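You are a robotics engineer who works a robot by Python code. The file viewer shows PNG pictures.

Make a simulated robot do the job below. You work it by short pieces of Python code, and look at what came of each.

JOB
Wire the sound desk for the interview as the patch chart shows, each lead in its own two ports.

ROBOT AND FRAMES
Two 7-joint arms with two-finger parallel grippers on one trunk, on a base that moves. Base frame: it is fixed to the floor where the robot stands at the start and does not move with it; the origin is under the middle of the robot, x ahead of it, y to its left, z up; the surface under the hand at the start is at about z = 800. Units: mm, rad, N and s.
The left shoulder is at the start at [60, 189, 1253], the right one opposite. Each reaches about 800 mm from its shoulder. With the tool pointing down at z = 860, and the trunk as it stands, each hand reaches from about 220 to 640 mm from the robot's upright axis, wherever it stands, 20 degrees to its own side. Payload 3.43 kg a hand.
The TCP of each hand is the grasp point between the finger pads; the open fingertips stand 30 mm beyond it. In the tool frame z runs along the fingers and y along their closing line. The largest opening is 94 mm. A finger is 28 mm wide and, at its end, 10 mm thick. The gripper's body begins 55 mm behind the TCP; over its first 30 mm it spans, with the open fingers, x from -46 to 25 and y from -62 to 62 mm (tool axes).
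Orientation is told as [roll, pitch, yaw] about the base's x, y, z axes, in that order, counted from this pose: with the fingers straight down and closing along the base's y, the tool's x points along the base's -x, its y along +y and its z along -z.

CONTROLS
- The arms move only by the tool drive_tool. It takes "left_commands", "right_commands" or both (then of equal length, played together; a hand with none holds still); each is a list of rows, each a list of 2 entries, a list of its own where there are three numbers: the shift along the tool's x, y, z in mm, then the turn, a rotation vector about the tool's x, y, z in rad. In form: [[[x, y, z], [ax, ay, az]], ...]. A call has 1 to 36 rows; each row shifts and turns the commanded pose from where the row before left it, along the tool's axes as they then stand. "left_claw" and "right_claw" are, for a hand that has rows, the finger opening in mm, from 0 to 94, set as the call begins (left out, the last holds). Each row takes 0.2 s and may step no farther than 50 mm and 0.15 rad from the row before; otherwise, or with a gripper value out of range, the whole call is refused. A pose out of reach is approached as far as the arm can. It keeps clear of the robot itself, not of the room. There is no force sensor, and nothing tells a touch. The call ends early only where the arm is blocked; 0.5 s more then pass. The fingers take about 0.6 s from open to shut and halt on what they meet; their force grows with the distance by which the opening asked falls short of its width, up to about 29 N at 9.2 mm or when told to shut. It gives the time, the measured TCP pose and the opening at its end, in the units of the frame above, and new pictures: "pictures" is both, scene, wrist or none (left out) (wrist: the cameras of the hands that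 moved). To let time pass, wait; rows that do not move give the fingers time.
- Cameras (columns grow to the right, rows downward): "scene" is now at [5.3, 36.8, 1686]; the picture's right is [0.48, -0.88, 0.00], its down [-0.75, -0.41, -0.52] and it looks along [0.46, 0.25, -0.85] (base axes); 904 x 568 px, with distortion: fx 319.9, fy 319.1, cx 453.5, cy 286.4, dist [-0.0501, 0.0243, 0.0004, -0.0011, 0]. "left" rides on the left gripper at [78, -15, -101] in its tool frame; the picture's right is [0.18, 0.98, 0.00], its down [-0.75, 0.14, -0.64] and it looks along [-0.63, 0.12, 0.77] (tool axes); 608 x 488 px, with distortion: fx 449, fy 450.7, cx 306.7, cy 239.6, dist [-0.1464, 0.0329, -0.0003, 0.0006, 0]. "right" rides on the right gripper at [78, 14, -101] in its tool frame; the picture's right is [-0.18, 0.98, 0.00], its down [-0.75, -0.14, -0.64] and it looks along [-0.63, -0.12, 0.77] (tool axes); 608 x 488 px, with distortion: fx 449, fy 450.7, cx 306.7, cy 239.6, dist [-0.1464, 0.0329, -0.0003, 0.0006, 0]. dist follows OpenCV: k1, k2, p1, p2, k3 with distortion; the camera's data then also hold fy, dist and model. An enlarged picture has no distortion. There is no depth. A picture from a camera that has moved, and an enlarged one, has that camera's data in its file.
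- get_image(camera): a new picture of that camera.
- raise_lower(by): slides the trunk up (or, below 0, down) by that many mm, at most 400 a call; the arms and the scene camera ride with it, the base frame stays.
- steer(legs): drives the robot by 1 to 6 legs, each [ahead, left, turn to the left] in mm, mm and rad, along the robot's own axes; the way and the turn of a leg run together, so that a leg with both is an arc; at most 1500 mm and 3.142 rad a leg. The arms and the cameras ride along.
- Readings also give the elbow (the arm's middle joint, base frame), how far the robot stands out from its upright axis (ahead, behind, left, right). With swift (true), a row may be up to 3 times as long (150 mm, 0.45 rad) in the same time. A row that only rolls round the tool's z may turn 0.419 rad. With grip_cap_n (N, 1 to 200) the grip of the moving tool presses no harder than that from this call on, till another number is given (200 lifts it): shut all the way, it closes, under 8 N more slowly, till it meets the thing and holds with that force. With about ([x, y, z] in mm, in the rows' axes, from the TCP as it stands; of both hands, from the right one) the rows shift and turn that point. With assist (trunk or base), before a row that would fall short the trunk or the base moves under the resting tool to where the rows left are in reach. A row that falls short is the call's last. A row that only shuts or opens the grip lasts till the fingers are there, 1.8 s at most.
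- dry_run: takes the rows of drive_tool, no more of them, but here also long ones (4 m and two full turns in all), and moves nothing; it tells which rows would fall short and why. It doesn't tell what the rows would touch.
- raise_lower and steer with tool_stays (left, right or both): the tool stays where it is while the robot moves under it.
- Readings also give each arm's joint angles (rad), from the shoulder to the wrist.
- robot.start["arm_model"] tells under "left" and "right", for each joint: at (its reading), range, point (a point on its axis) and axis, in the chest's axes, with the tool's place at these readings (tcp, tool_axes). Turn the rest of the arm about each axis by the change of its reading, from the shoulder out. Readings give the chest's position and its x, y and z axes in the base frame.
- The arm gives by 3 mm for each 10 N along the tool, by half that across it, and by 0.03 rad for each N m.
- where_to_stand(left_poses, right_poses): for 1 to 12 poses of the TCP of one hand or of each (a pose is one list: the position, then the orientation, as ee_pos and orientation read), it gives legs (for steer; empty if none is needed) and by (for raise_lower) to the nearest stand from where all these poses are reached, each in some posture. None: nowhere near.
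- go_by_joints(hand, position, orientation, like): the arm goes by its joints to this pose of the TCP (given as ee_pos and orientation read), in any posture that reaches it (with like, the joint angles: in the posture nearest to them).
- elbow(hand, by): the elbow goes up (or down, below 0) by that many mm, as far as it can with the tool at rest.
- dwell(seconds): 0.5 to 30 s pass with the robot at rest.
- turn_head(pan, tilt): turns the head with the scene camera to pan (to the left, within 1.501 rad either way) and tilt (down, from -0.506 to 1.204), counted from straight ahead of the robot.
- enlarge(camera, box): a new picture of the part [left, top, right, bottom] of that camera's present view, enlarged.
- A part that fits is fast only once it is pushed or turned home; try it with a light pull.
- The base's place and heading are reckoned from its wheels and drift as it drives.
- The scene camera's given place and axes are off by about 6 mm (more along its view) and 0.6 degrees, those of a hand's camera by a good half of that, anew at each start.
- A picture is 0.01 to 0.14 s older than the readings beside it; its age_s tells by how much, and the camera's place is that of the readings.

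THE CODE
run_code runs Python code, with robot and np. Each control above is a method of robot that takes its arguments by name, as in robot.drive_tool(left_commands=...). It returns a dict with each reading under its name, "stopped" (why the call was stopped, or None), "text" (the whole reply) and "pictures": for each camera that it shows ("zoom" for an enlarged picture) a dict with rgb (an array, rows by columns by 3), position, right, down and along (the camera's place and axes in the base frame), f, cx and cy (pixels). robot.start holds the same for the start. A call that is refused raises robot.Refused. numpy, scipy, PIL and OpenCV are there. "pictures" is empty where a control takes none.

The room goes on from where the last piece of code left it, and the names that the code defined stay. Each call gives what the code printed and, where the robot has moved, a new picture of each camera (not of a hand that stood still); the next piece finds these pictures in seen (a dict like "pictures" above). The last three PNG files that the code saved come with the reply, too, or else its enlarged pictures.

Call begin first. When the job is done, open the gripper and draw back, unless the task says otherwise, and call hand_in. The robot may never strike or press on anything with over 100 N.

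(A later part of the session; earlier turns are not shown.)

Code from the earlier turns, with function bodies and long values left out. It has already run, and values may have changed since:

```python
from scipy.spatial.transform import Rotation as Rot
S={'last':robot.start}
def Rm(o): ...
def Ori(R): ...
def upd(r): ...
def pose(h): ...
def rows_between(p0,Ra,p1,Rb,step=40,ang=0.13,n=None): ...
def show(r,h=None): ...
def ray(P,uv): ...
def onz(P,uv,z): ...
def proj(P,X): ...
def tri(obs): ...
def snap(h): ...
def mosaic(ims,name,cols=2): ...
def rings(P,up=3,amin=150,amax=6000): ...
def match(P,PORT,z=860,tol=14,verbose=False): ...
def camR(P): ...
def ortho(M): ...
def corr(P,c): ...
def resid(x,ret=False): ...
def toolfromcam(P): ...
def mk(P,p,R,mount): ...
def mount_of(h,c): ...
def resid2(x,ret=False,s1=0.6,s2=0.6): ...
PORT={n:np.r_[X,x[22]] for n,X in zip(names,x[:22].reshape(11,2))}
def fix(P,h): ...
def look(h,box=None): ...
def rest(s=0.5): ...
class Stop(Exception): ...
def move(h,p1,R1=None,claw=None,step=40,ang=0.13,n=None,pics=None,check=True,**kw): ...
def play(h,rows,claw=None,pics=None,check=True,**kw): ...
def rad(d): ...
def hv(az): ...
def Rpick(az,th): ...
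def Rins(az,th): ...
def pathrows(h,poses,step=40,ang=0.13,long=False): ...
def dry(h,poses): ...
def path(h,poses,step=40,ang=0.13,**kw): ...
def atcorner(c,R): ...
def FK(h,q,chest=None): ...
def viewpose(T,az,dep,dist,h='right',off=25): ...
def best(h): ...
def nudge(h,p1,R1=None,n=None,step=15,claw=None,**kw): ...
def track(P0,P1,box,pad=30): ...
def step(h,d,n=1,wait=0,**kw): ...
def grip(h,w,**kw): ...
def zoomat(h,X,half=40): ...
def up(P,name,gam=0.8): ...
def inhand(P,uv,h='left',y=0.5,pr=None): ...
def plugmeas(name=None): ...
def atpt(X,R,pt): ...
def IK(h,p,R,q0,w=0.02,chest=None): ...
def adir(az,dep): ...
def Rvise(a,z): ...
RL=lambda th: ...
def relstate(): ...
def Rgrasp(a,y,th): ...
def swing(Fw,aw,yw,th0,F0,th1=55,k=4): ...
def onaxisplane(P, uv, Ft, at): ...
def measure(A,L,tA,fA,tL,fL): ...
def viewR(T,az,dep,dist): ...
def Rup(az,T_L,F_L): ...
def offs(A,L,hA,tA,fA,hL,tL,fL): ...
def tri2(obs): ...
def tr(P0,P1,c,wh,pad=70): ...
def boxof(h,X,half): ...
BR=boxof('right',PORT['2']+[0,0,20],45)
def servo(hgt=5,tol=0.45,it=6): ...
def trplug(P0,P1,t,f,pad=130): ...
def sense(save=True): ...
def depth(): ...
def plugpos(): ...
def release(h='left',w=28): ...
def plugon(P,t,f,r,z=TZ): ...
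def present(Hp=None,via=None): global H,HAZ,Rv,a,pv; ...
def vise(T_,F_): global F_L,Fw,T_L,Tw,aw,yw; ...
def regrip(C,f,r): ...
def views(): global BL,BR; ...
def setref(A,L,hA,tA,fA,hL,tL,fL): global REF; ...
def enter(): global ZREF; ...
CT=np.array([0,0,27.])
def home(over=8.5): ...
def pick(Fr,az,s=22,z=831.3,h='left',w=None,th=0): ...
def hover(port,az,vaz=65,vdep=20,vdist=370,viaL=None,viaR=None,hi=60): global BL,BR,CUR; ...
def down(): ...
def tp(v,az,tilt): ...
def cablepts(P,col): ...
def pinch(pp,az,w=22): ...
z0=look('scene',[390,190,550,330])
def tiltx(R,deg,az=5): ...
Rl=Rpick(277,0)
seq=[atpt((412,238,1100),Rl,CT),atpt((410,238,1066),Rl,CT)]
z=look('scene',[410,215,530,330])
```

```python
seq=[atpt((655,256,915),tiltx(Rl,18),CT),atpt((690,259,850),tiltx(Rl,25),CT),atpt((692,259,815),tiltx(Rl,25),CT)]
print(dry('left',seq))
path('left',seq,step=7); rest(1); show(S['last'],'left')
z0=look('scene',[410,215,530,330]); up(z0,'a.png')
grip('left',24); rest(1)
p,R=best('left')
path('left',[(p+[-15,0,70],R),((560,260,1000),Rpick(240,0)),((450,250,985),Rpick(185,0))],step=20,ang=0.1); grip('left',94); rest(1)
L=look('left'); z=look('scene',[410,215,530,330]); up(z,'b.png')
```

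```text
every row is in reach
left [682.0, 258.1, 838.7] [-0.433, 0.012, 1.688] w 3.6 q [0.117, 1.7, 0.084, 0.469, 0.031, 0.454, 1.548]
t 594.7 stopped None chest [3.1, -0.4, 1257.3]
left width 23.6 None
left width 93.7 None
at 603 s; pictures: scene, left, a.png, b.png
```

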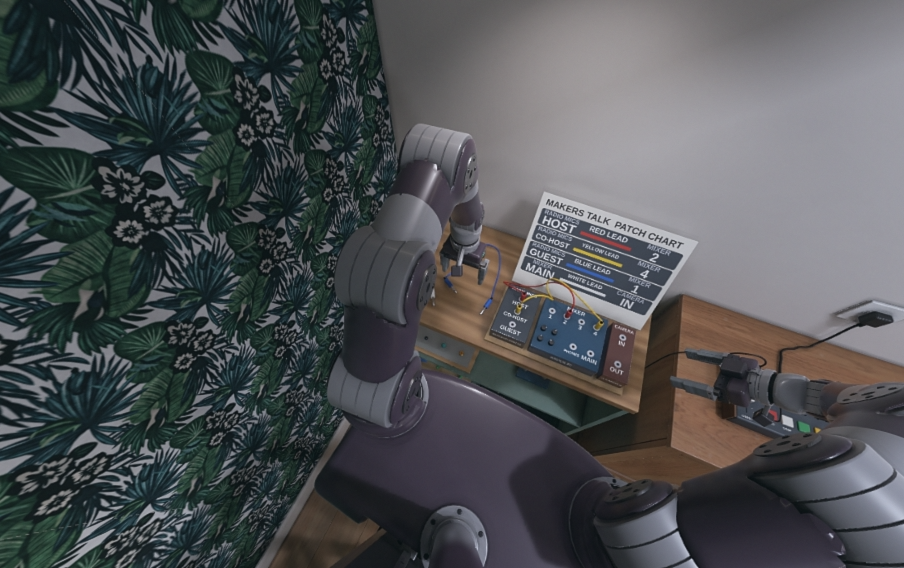

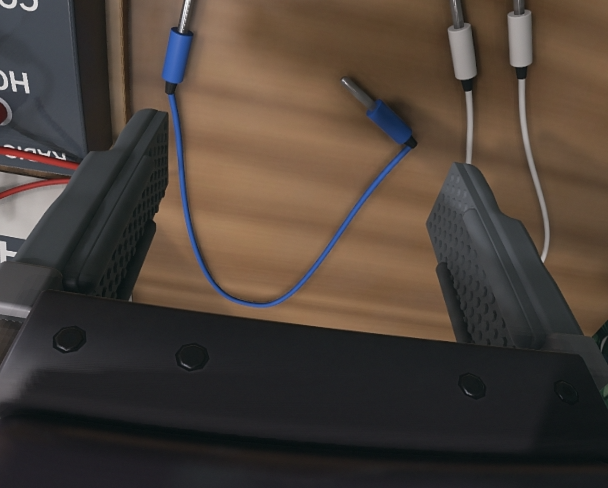

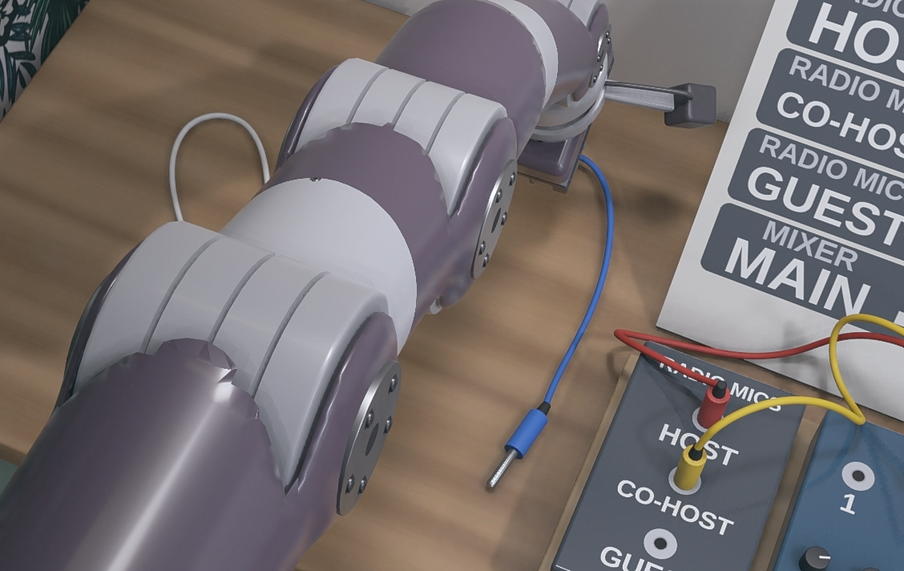

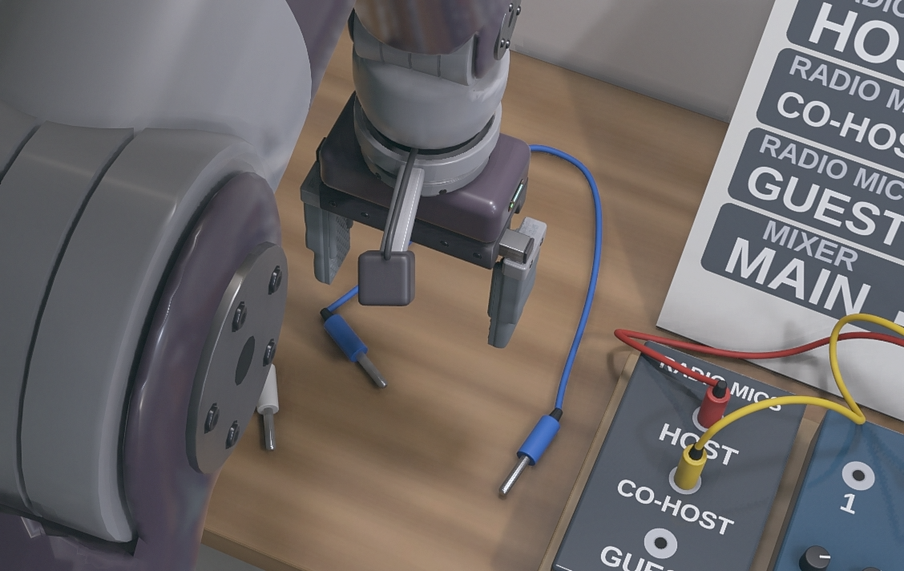

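```python
Fr,azr=plugon(L,(188,0),(182,32),(173,78)); Fb,azb=plugon(L,(343,77),(373,107),(405,136))
Rg=Rpick(azr,0); pg=Fr-hv(azr)*16; pg[2]=875
path('left',[(pg+[0,10,50],Rg),(pg,Rg)],claw=24,step=20); rest(); L=look('left'); show(S['last'],'left')
```

```text
T [445.794 175.444 805.   ] F [464.545 175.126 808.   ] R [494.346 173.635 810.   ] az 177.9 len 19.0 29.9
T [466.262 278.936 805.   ] F [478.922 304.127 808.   ] R [491.566 332.497 810.   ] az 244.7 len 28.4 31.1
left [480.6, 173.8, 875.8] [0.002, 0.0, -0.035] w 24.5 q [-0.035, 0.951, 0.583, 1.243, -0.002, 0.361, -0.002]
t 606.4 stopped None chest [3.0, -0.7, 1258.0]
at 606 s; pictures: scene, left
```

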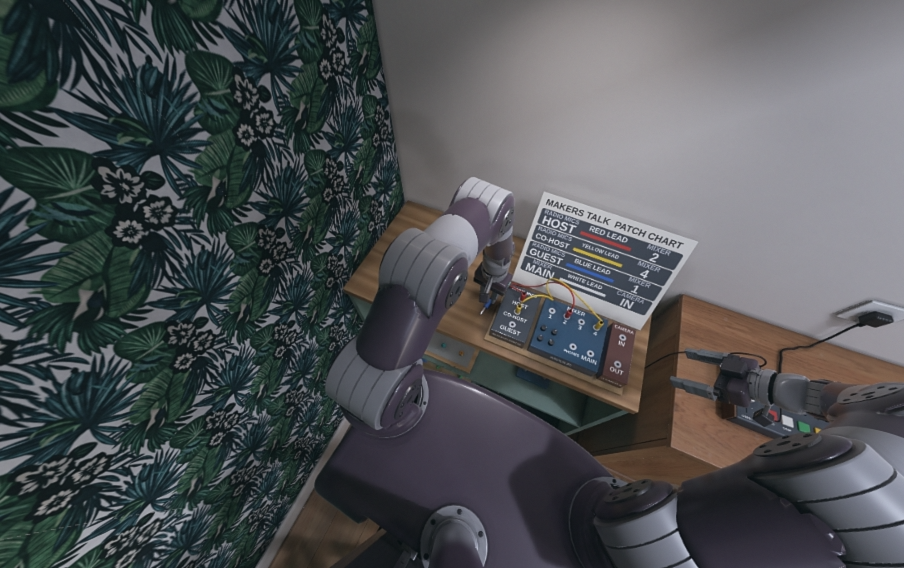

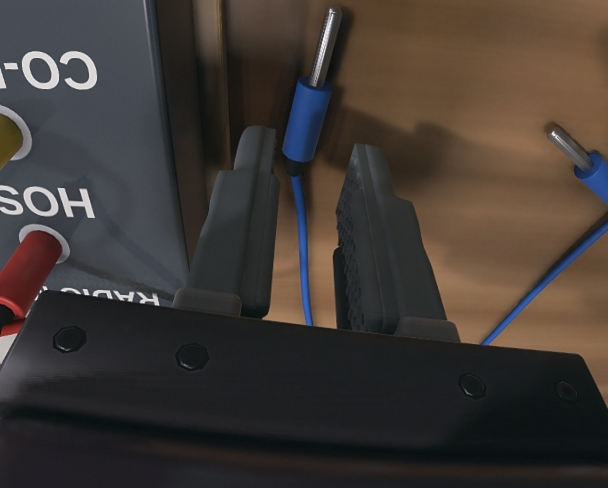

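```python
Fr,azr=plugon(L,(336,8),(315,84),(297,156))
pick(Fr,azr,s=22)
A,L=present(Hp=(415,150,1030),via=[((470,200,900),Rpick(azr,0)),((450,200,1000),Rpick(180,0))])
```

```text
T [435.681 177.842 805.   ] F [464.246 174.859 808.   ] R [495.936 172.358 810.   ] az 174.8 len 28.9 31.9
at [486.364 172.154 832.189] err [-0.272 -0.693 -0.887]
left width 12.7 None
width 12.7
left [406.0, 151.4, 1063.0] [0.004, -1.007, -0.11] w 12.7 q [-0.113, -0.005, 1.178, 2.044, 0.009, -1.084, -0.002]
right [392.6, 30.2, 1017.7] [1.566, -1.047, -0.102] w 44.5 q [-0.047, 0.895, 0.892, 1.339, -1.415, -1.566, 0.538]
t 625.3 stopped None chest [2.5, 0.5, 1256.3]
at 625 s; pictures: scene, right, left, k.png, m.png
```

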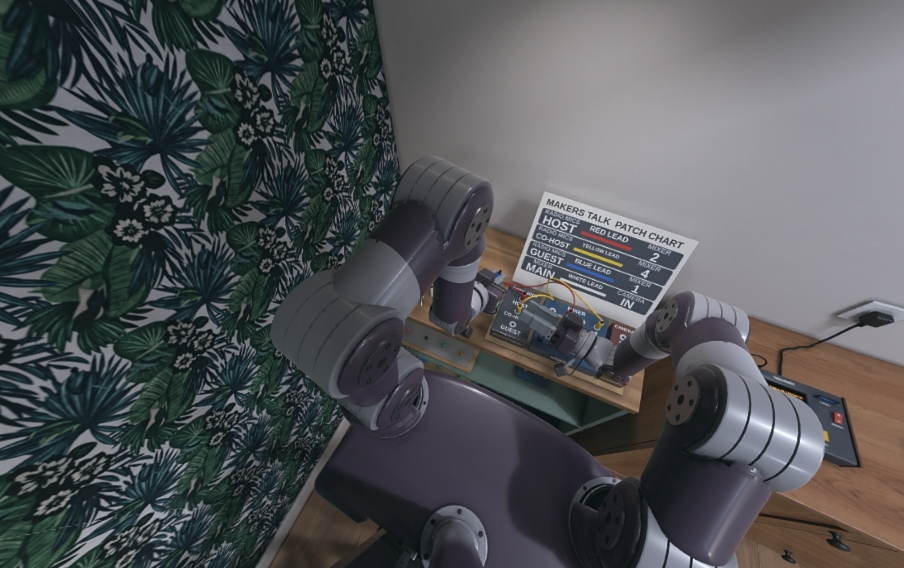

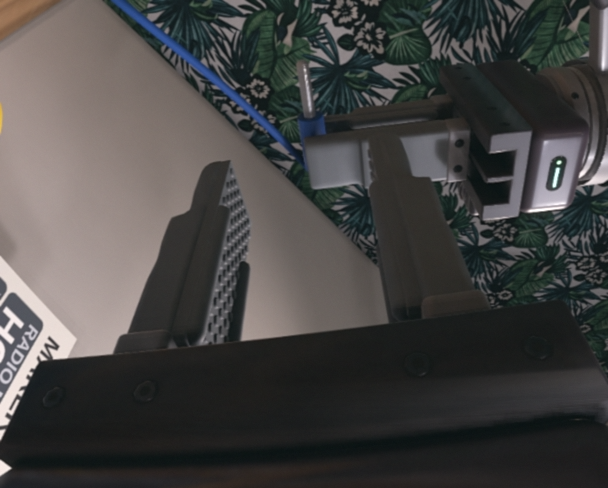

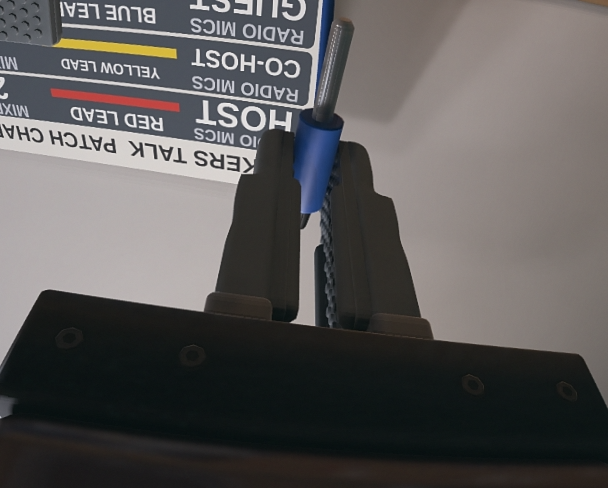

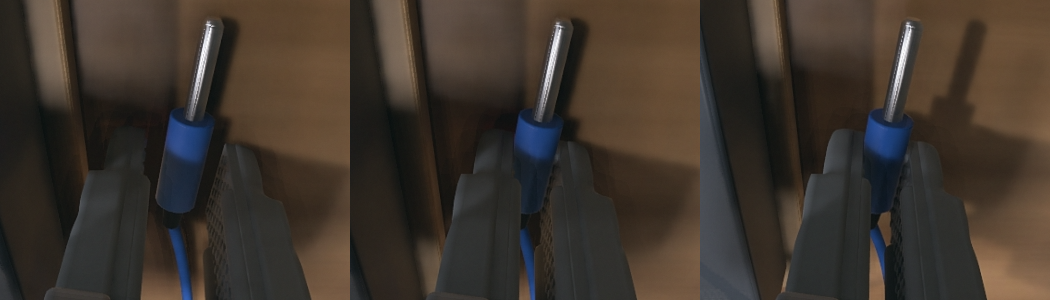

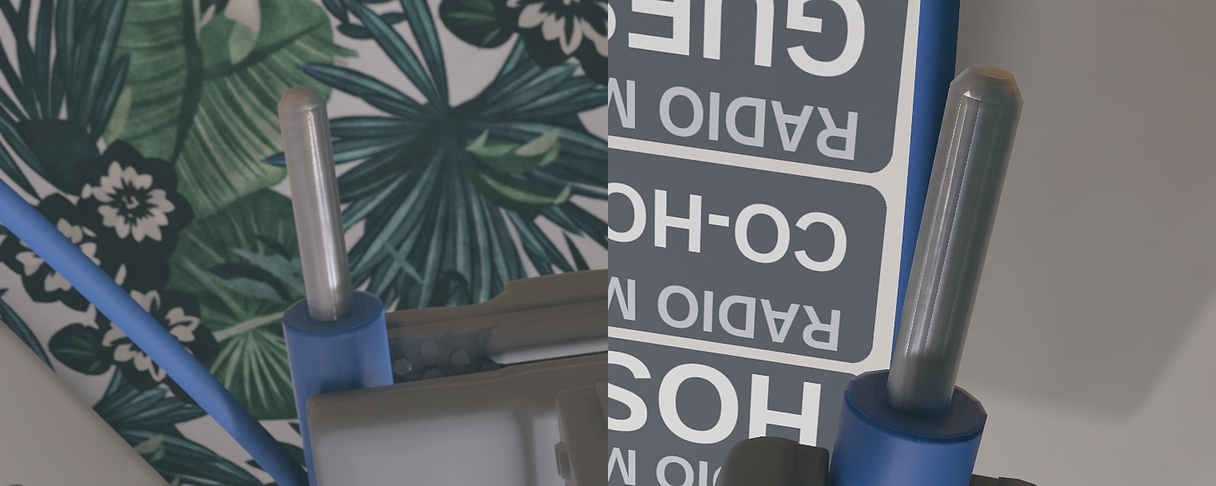

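```python
T_,F_=measure(A,L,(301,91),(333,312),(380,73),(307,406))
C=vise(T_,F_); up(C,'m.png',0.65)
```

```text
T [51.303  0.033 23.202] [0.6, 0.6] F [21.579  0.201 23.421] [0.7, 0.7] len 29.72 theta -0.4 side -0.3
pin in right hand [-3.323 -1.726 -1.183]
pin in right hand [-1.529  0.131 -0.018]
right width 4.9 None
left width 28.1 None
front in left [11.659 -0.453 40.069]
at 639 s; pictures: scene, right, left, m.png
```

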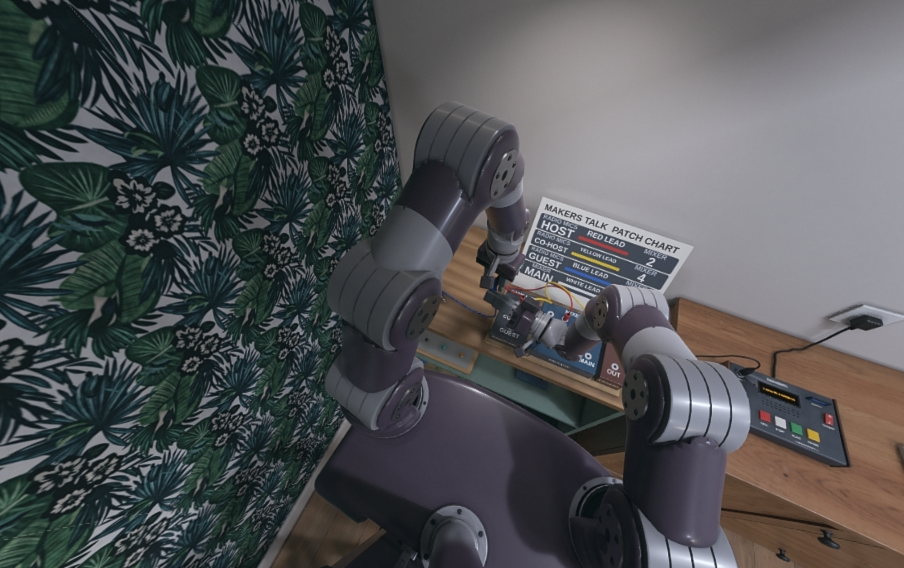

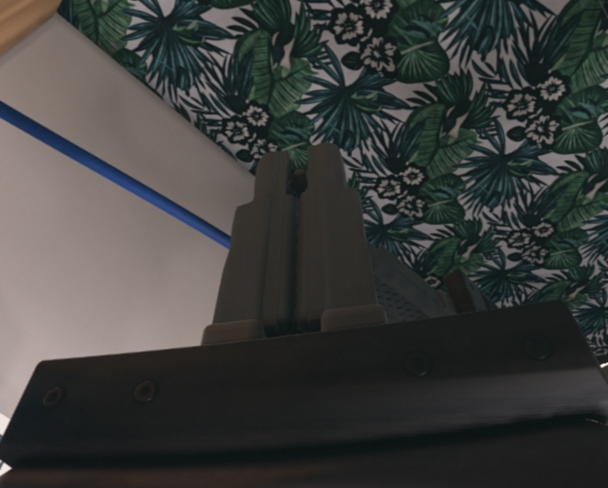

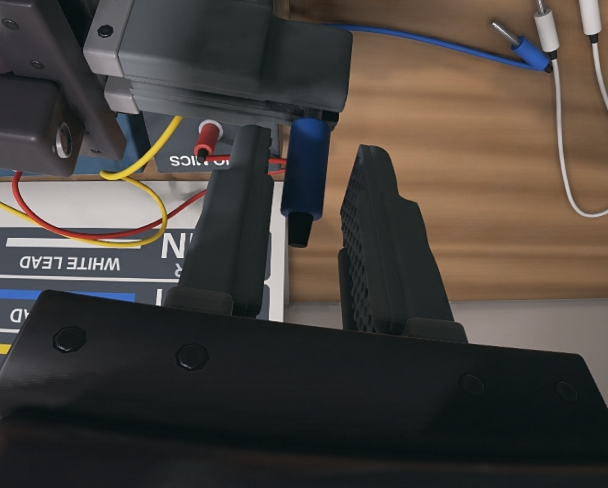

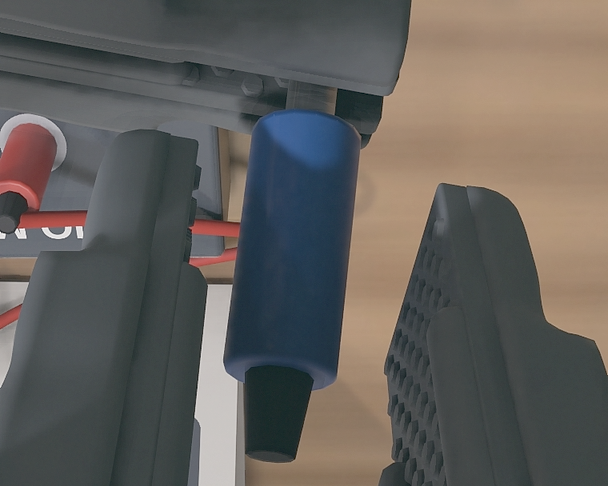

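```python
A,L=regrip(C,(306,131),(279,369)); show(S['last'])
```

```text
[[11.707 -0.667 40.139]
 [-6.617 -0.488 13.896]]
left width 12.6 None
right width 50.3 None
left [422.8, 149.6, 1072.1] [0.003, -0.036, -0.108] w 12.6 q [-0.113, 0.363, 0.48, 1.81, -0.01, 0.45, 0.016]
right [389.0, 21.5, 1017.9] [1.583, -0.996, -0.12] w 50.3 q [-0.017, 0.953, 0.887, 1.314, -1.447, -1.581, 0.56]
t 645.2 stopped None chest [2.9, -0.8, 1269.6]
at 645 s; pictures: scene, right, left, m.png
```

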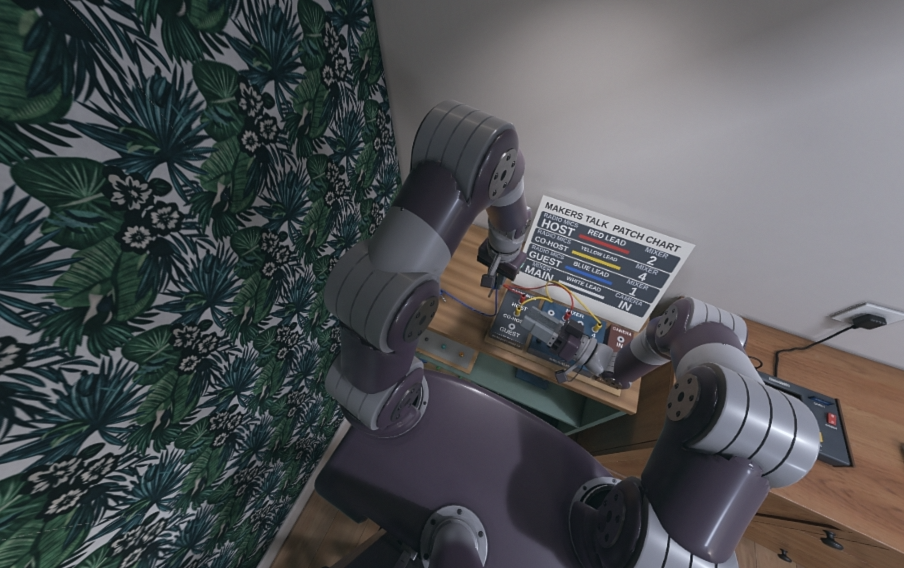

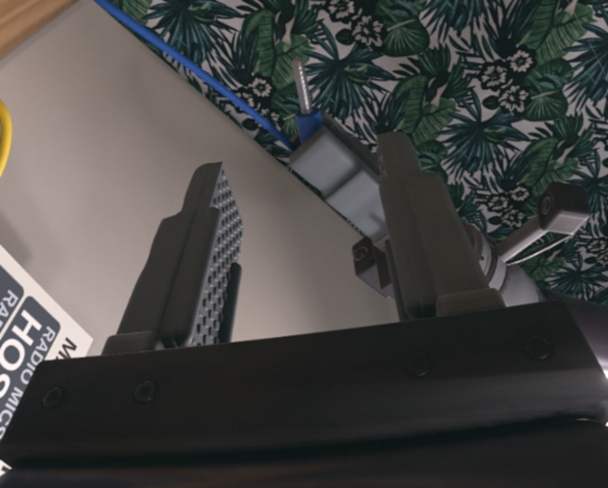

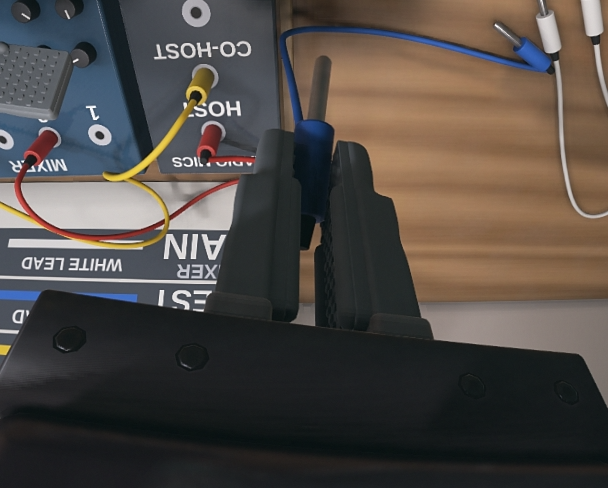

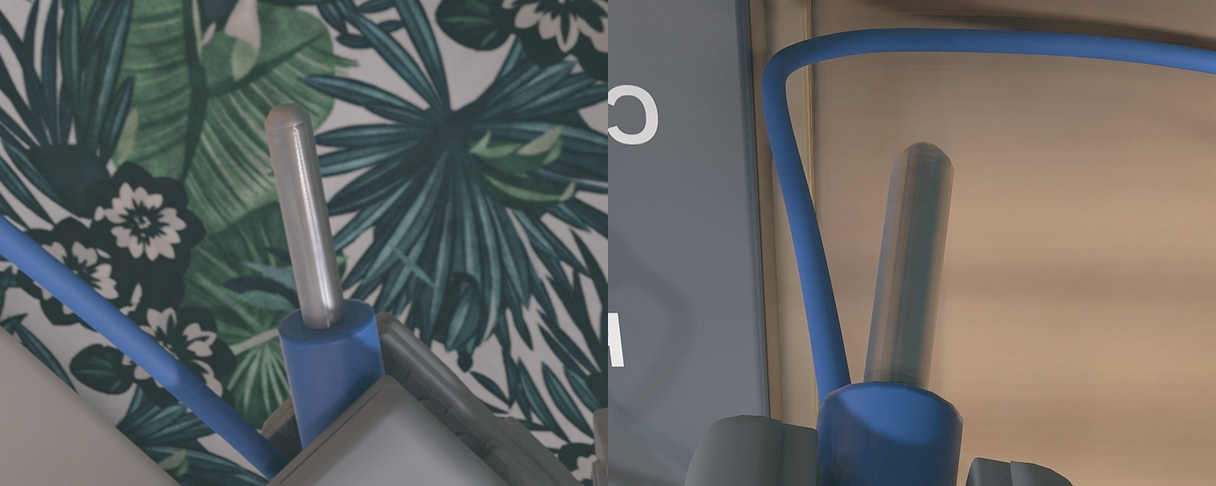

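```python
T_L,F_L=measure(A,L,(286,108),(328,321),(315,151),(283,417))
aT=T_L-F_L; TILT=90-np.degrees(np.arctan2(aT[2],aT[0]))
CUR='1'; X=PORT[CUR]
vp=viewpose(X+[0,0,15],60,22,370); print(vp[0]); pr,Rr=best('right')
path('right',[(pr-[20,130,-10],Rr),vp],claw=80,step=30,ang=0.1)
seq=[tp((440,165,1030),-4,10),tp((520,130,1050),-7,15),tp((545,40,1045),0,20),tp((535,-8,1000),8,30),tp(X+[2,0,55],6,TILT)]
print(dry('left',seq+[tp(X+[0,0,-30],6,TILT)]))
path('left',seq,step=12,ang=0.05); rest(1); show(S['last'])
```

```text
T [28.208  0.692 62.22 ] [0.4, 0.4] F [11.2    0.507 37.71 ] [0.5, 0.5] len 29.83 theta 55.2 side 0.4
[ 417.488 -193.877  993.877]
every row is in reach
left [512.8, -13.3, 980.8] [0.0, -0.602, 0.099] w 12.6 q [-0.565, 0.445, 1.145, 1.009, -1.447, 0.361, 2.012]
right [420.4, -191.7, 991.8] [-0.007, -0.755, 1.179] w 80.0 q [0.412, 0.459, 0.927, 1.517, -1.827, -0.785, 0.333]
t 658.3 stopped None chest [1.1, -2.0, 1258.0]
at 658 s; pictures: scene, right, left
```

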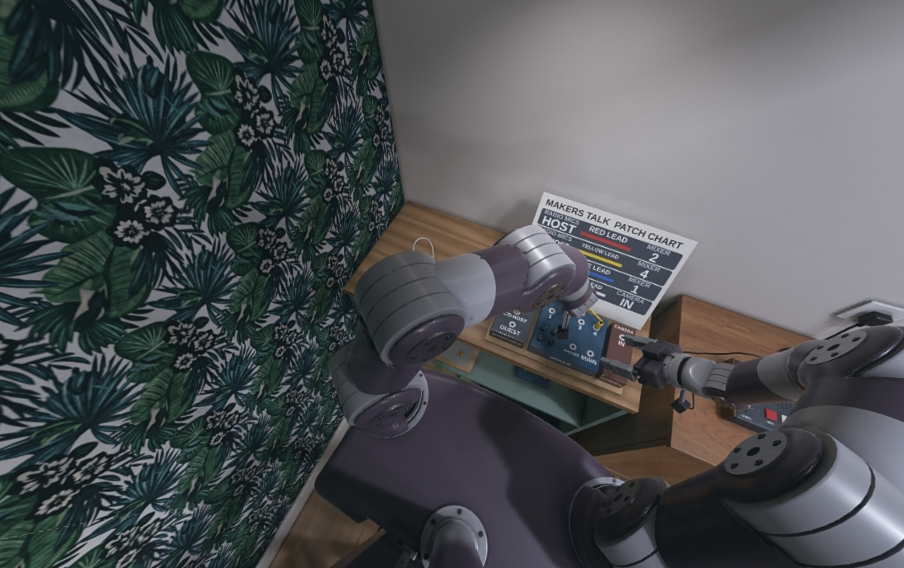

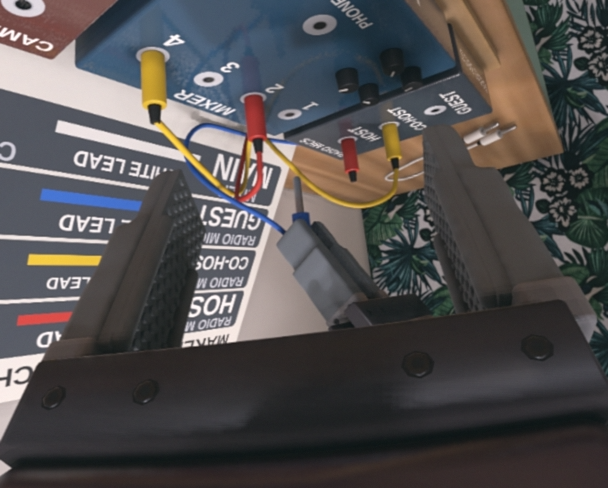

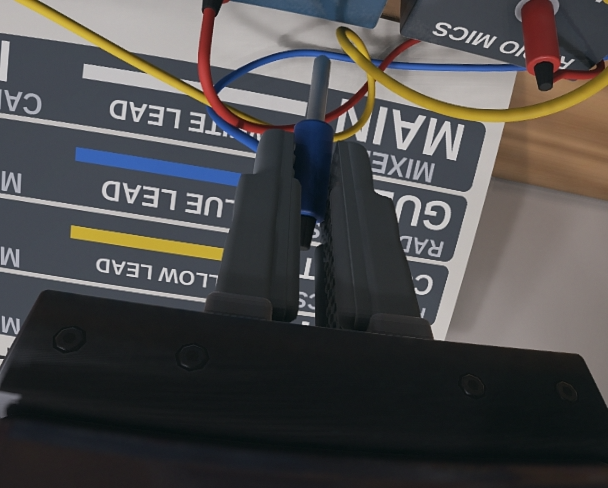

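```python
a=look('right',[270,100,430,228]); b=look('left',[430,0,608,143]); mosaic([a,b],'n.png')
print(onz(look('left'),[(560,68),(605,75)],860))
```

```text
[[543.376 121.518 860.   ]
 [536.496 146.484 860.   ]]
at 658 s; pictures: n.png
```

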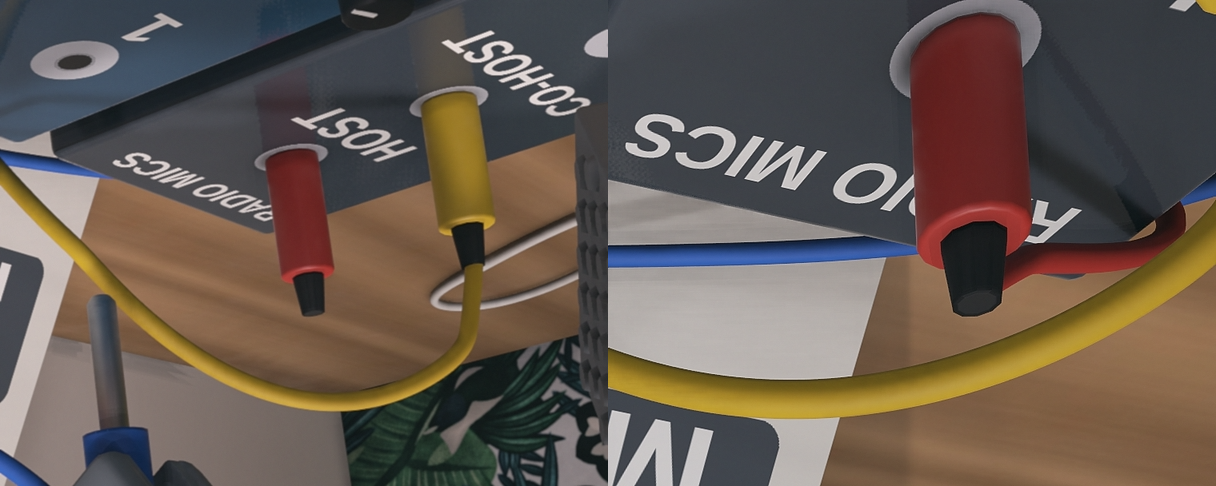

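```python
for zz in (805,825,850): print(zz,onz(b,[(10,255),(280,248),(462,277),(597,187)],zz).round().tolist())
Lf=look('left'); Rf=look('right')
print(tri([(Lf,(217,88)),(Rf,(188,140))]))
z=look('scene',[440,230,560,330]); up(z,'a.png')
```

```text
805 [[636.0, 95.0, 805.0], [610.0, 151.0, 805.0], [602.0, 195.0, 805.0], [569.0, 196.0, 805.0]]
825 [[613.0, 83.0, 825.0], [589.0, 133.0, 825.0], [583.0, 173.0, 825.0], [553.0, 174.0, 825.0]]
850 [[585.0, 67.0, 850.0], [564.0, 111.0, 850.0], [558.0, 146.0, 850.0], [532.0, 147.0, 850.0]]
(array([603.5, -48.6, 876.5]), [7.7, 7.7])
at 658 s; pictures: a.png
```

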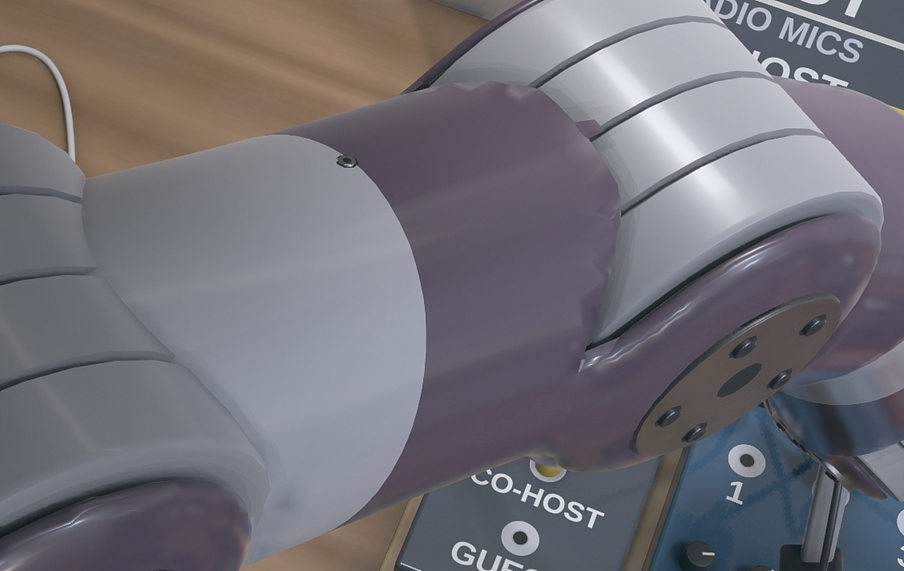

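```python
A,L=down()
```

```text
pred right [[291.0, 114.0], [295.0, 197.0], [318.0, 387.0]] left [[328.0, 77.0], [313.0, 193.0], [280.0, 458.0]]
at 660 s; pictures: scene, left, m.png
```

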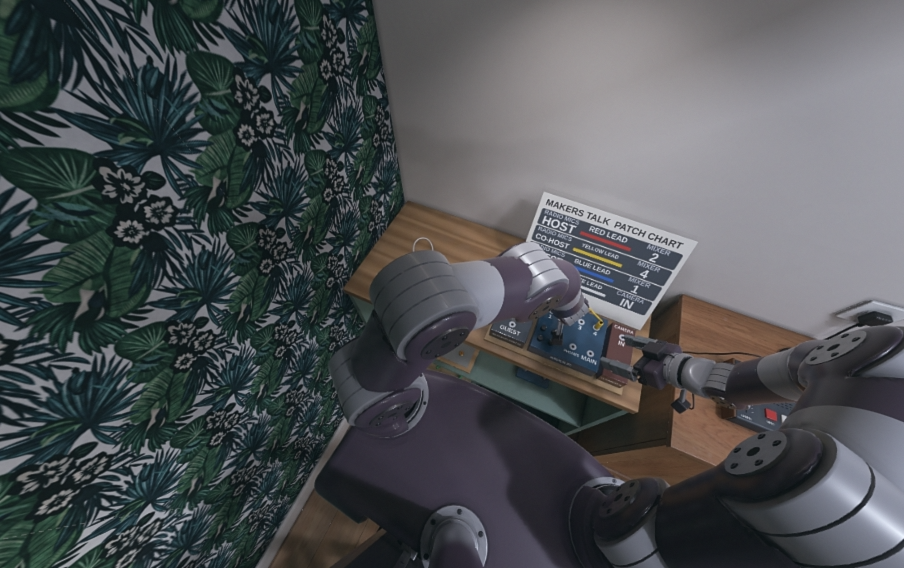

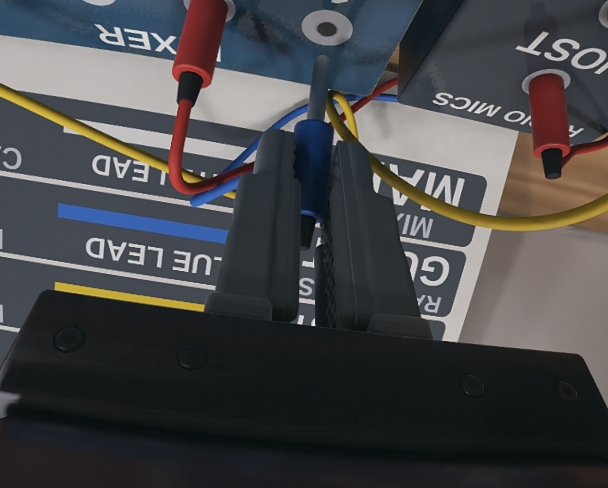

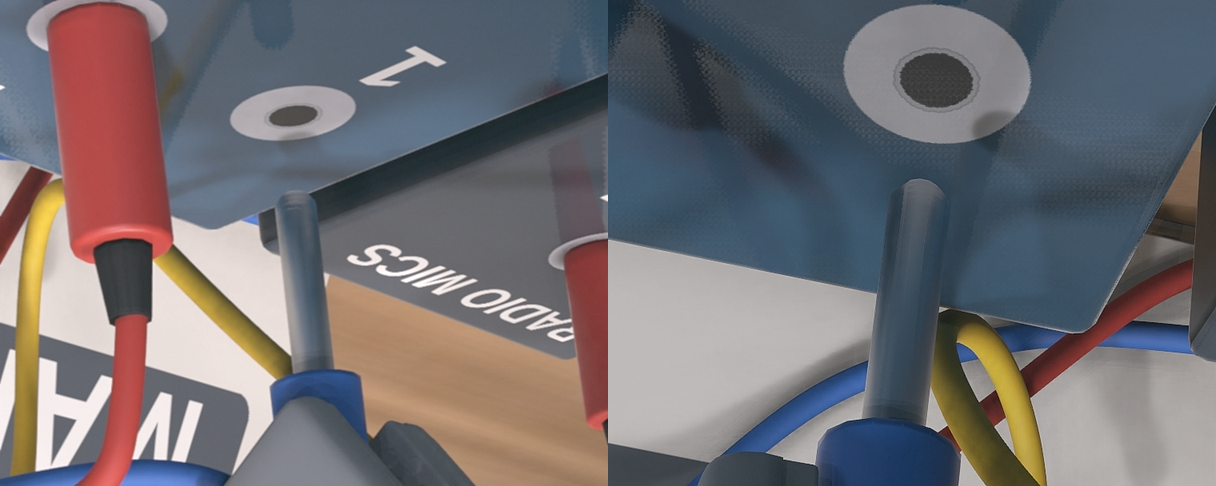

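```python
setref(A,L,(293,116),(294,196),(317,385),(329,79),(314,188),(281,454))
enter()
```

```text
hole [523.012 -10.112 860.812] 0.02 tip-hole [ 1.512  0.136 12.118] 0.16 lean deg [-0.183  0.014] 0.05 len 29.8
tip-hole [ 1.51  0.14 12.12] q [1. 1. 1.] 0.02 0.16
tip-hole [0.12 0.6  5.37] q [0.99 1.   0.91] 0.25 0.26
tip-hole [-0.23  0.05  5.45] q [0.99 1.   0.9 ] 0.04 0.1
to go [-0.043 -0.062 23.621]
at 664 s; pictures: scene, left, m.png, n.png
```

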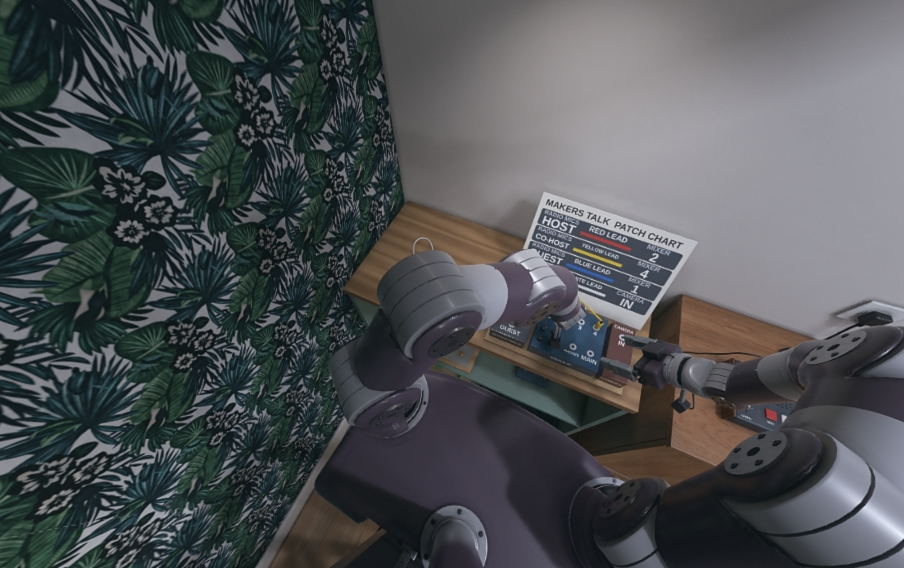

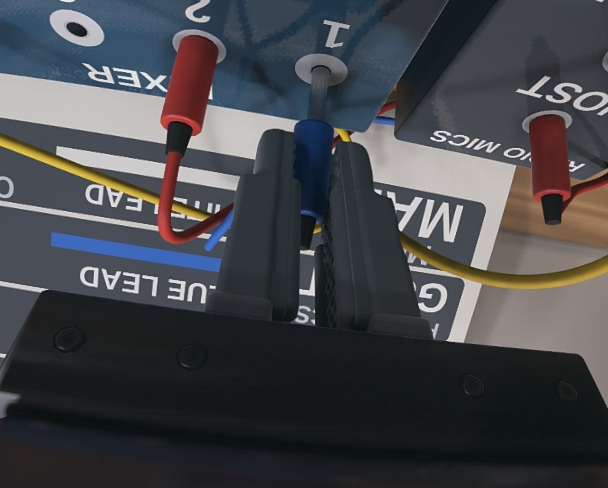

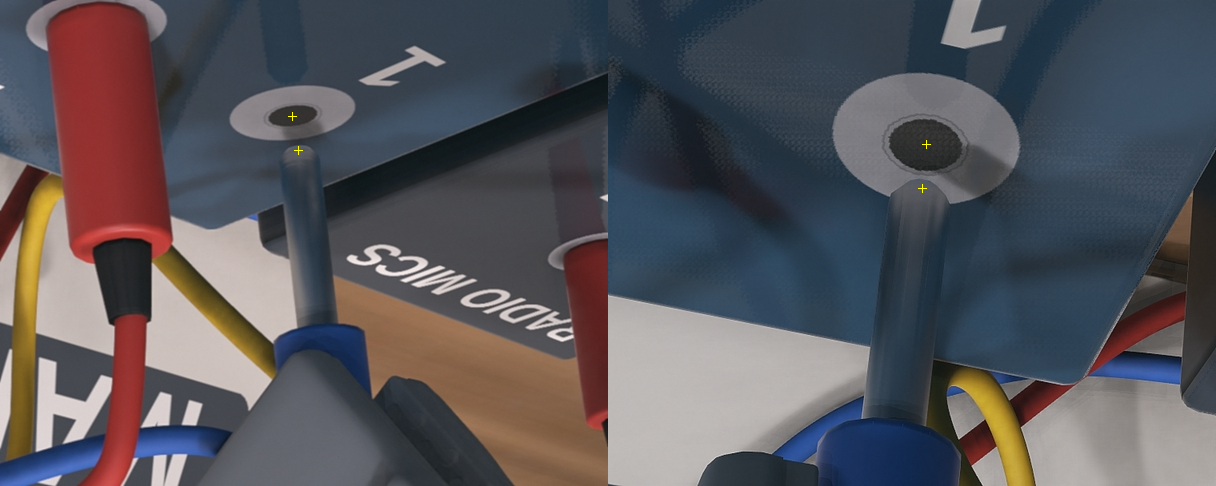

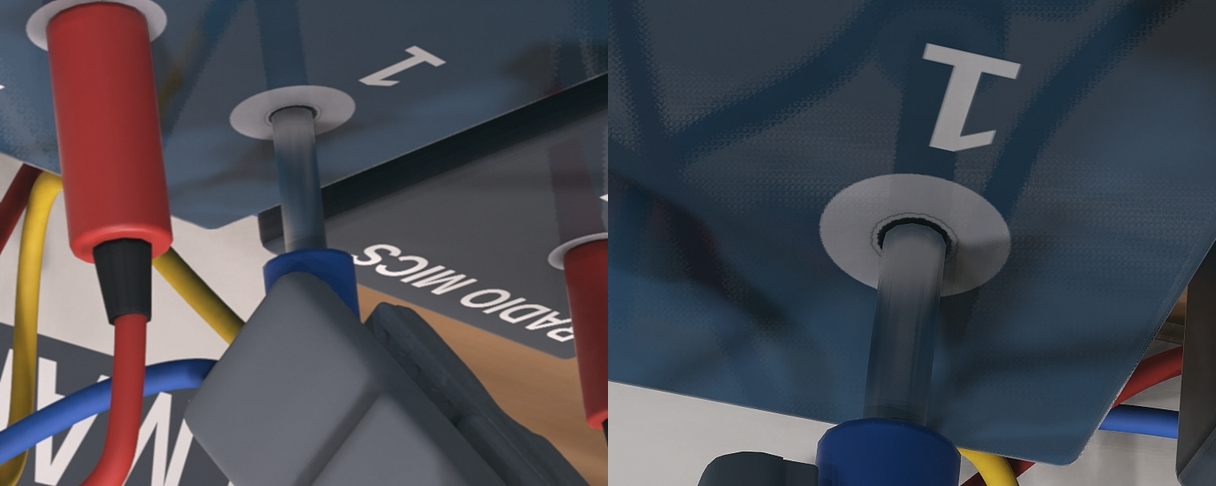

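```python
home()
```

```text
cmd 18.0 meas [-0.1  0.9 17.1]
cmd 12.0 meas [-0.9 -0.3 12.9]
cmd 8.0 meas [-0.4 -0.1 10.7]
cmd 4.0 meas [-0.7 -0.2  7. ]
cmd 1.0 meas [0.1 0.2 3.9]
cmd -2.0 meas [-0.7 -0.4  1. ]
cmd -4.5 meas [-0.9  0.4 -0.8]
cmd -6.5 meas [-1.  -0.1 -0. ]
cmd -8.5 meas [-1.  -0.2 -0.1]
cmd -3.5 meas [-0.8 -0.4 -1. ]
cmd 1.0 meas [ 0.2  0.1 -0.3]
at 677 s; pictures: scene, left, n.png
```

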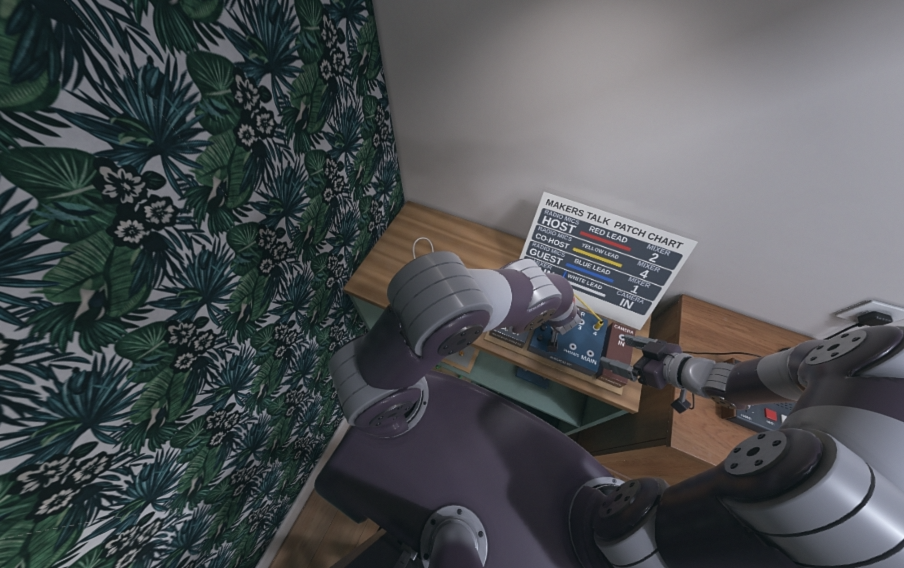

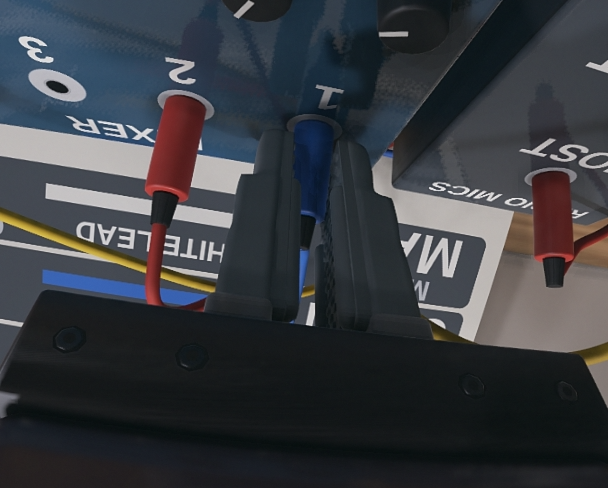

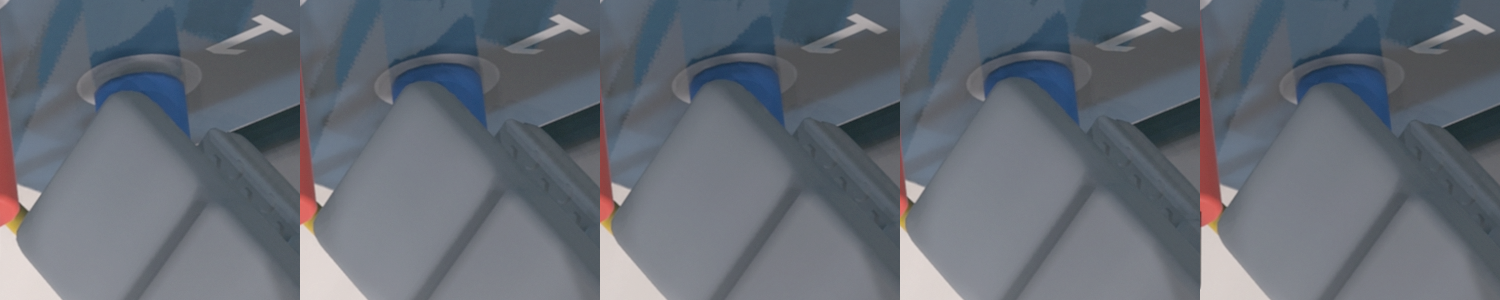

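```python
release(w=22); rest(); a0=look('right',BR); a1=look('right',[150,40,450,280]); mosaic([a0,a1],'n.png')
seq=[((430,0,1050),Rins(-5,80)),((420,150,1070),Rins(-5,90)),((540,230,990),Rins(-15,88))]
path('left',seq,claw=80,step=30,ang=0.08); rest(); show(S['last'],'left')
L=look('left'); z=look('scene',[470,240,620,360]); up(z,'a.png')
```

```text
left width 21.6 None
left [539.1, 228.5, 990.0] [-0.002, -0.043, -0.259] w 79.8 q [0.089, 0.948, 0.126, 1.452, 0.03, 0.574, -0.372]
t 685.6 stopped None chest [2.5, 0.6, 1258.8]
at 686 s; pictures: scene, left, n.png, a.png
```

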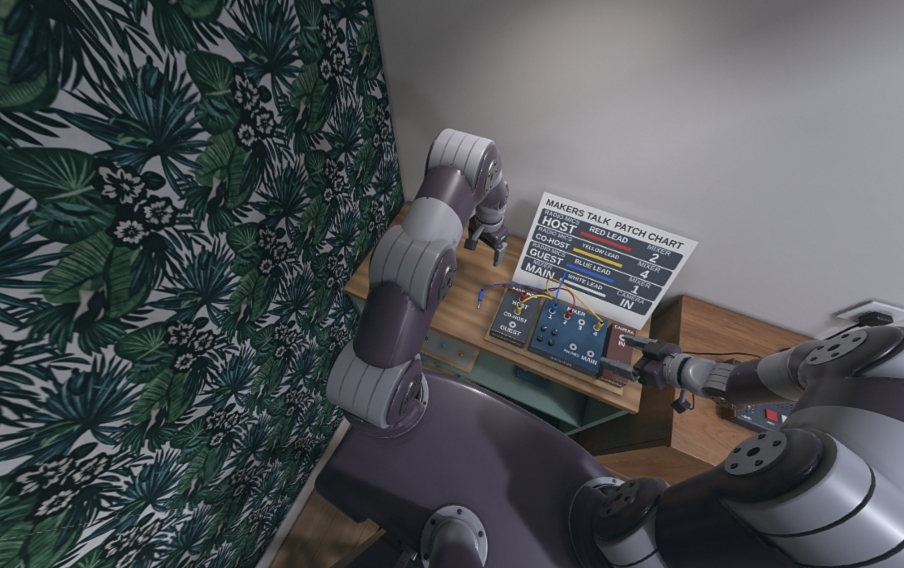

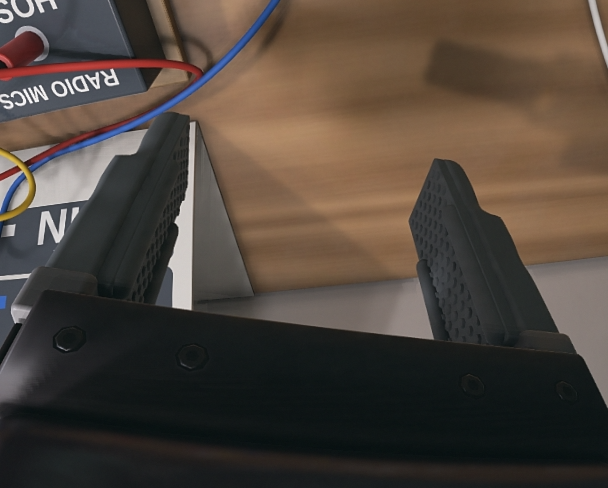

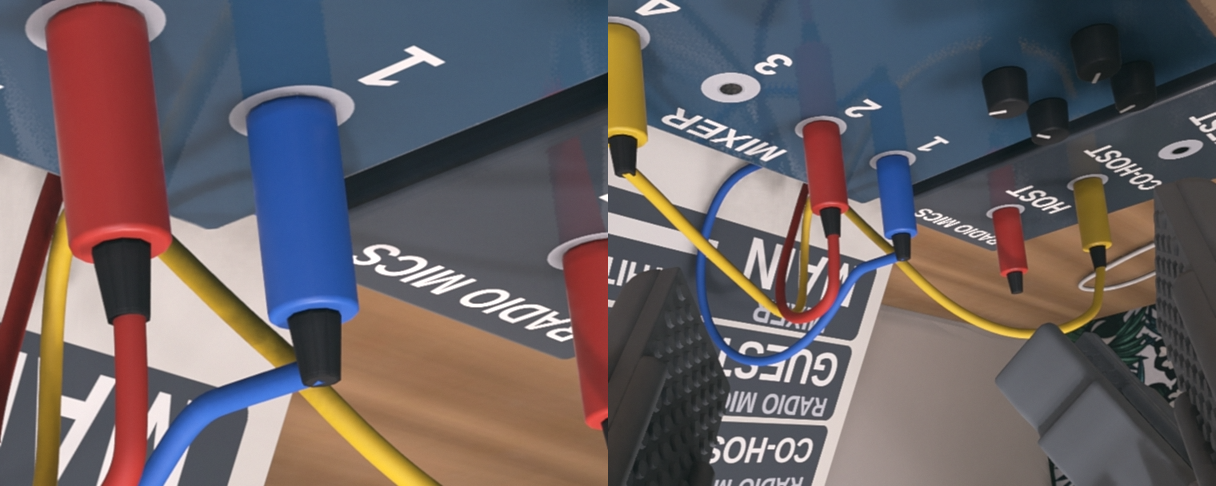

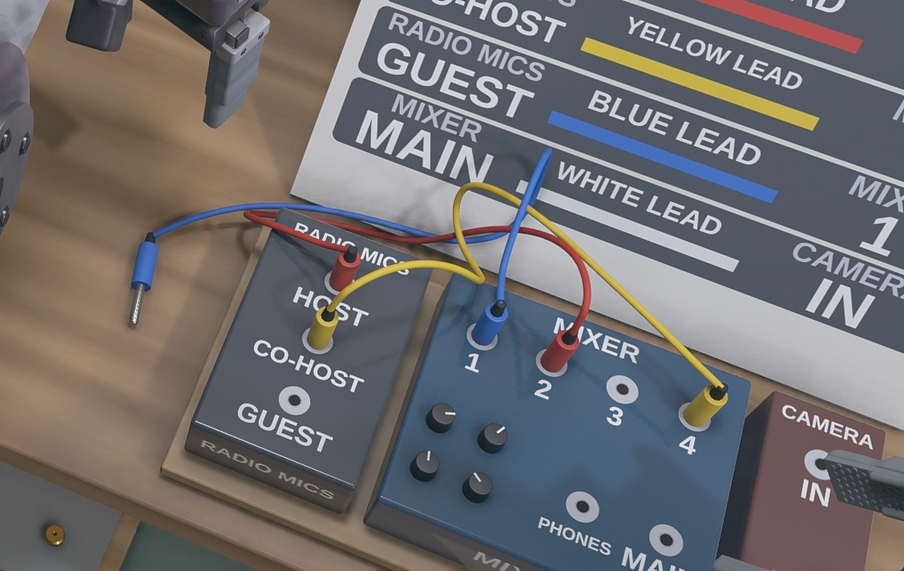

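```python
Fr,azr=plugon(z,(132,327),(141,287),(149,243))
Rg=Rpick(azr,0); pg=Fr-hv(azr)*16; pg[2]=875
path('left',[(pg+[0,10,60],Rg),(pg,Rg)],claw=26,step=20); rest(); L=look('left'); show(S['last'],'left')
```

```text
T [448.363 191.333 805.   ] F [477.025 199.048 808.   ] R [509.564 209.179 810.   ] az 196.3 len 29.8 34.1
left [493.4, 204.9, 873.3] [0.002, 0.001, 0.285] w 26.5 q [0.04, 1.133, 0.243, 1.417, -0.002, 0.346, 0.246]
t 688.5 stopped None chest [2.5, 0.4, 1258.8]
at 688 s; pictures: scene, left
```

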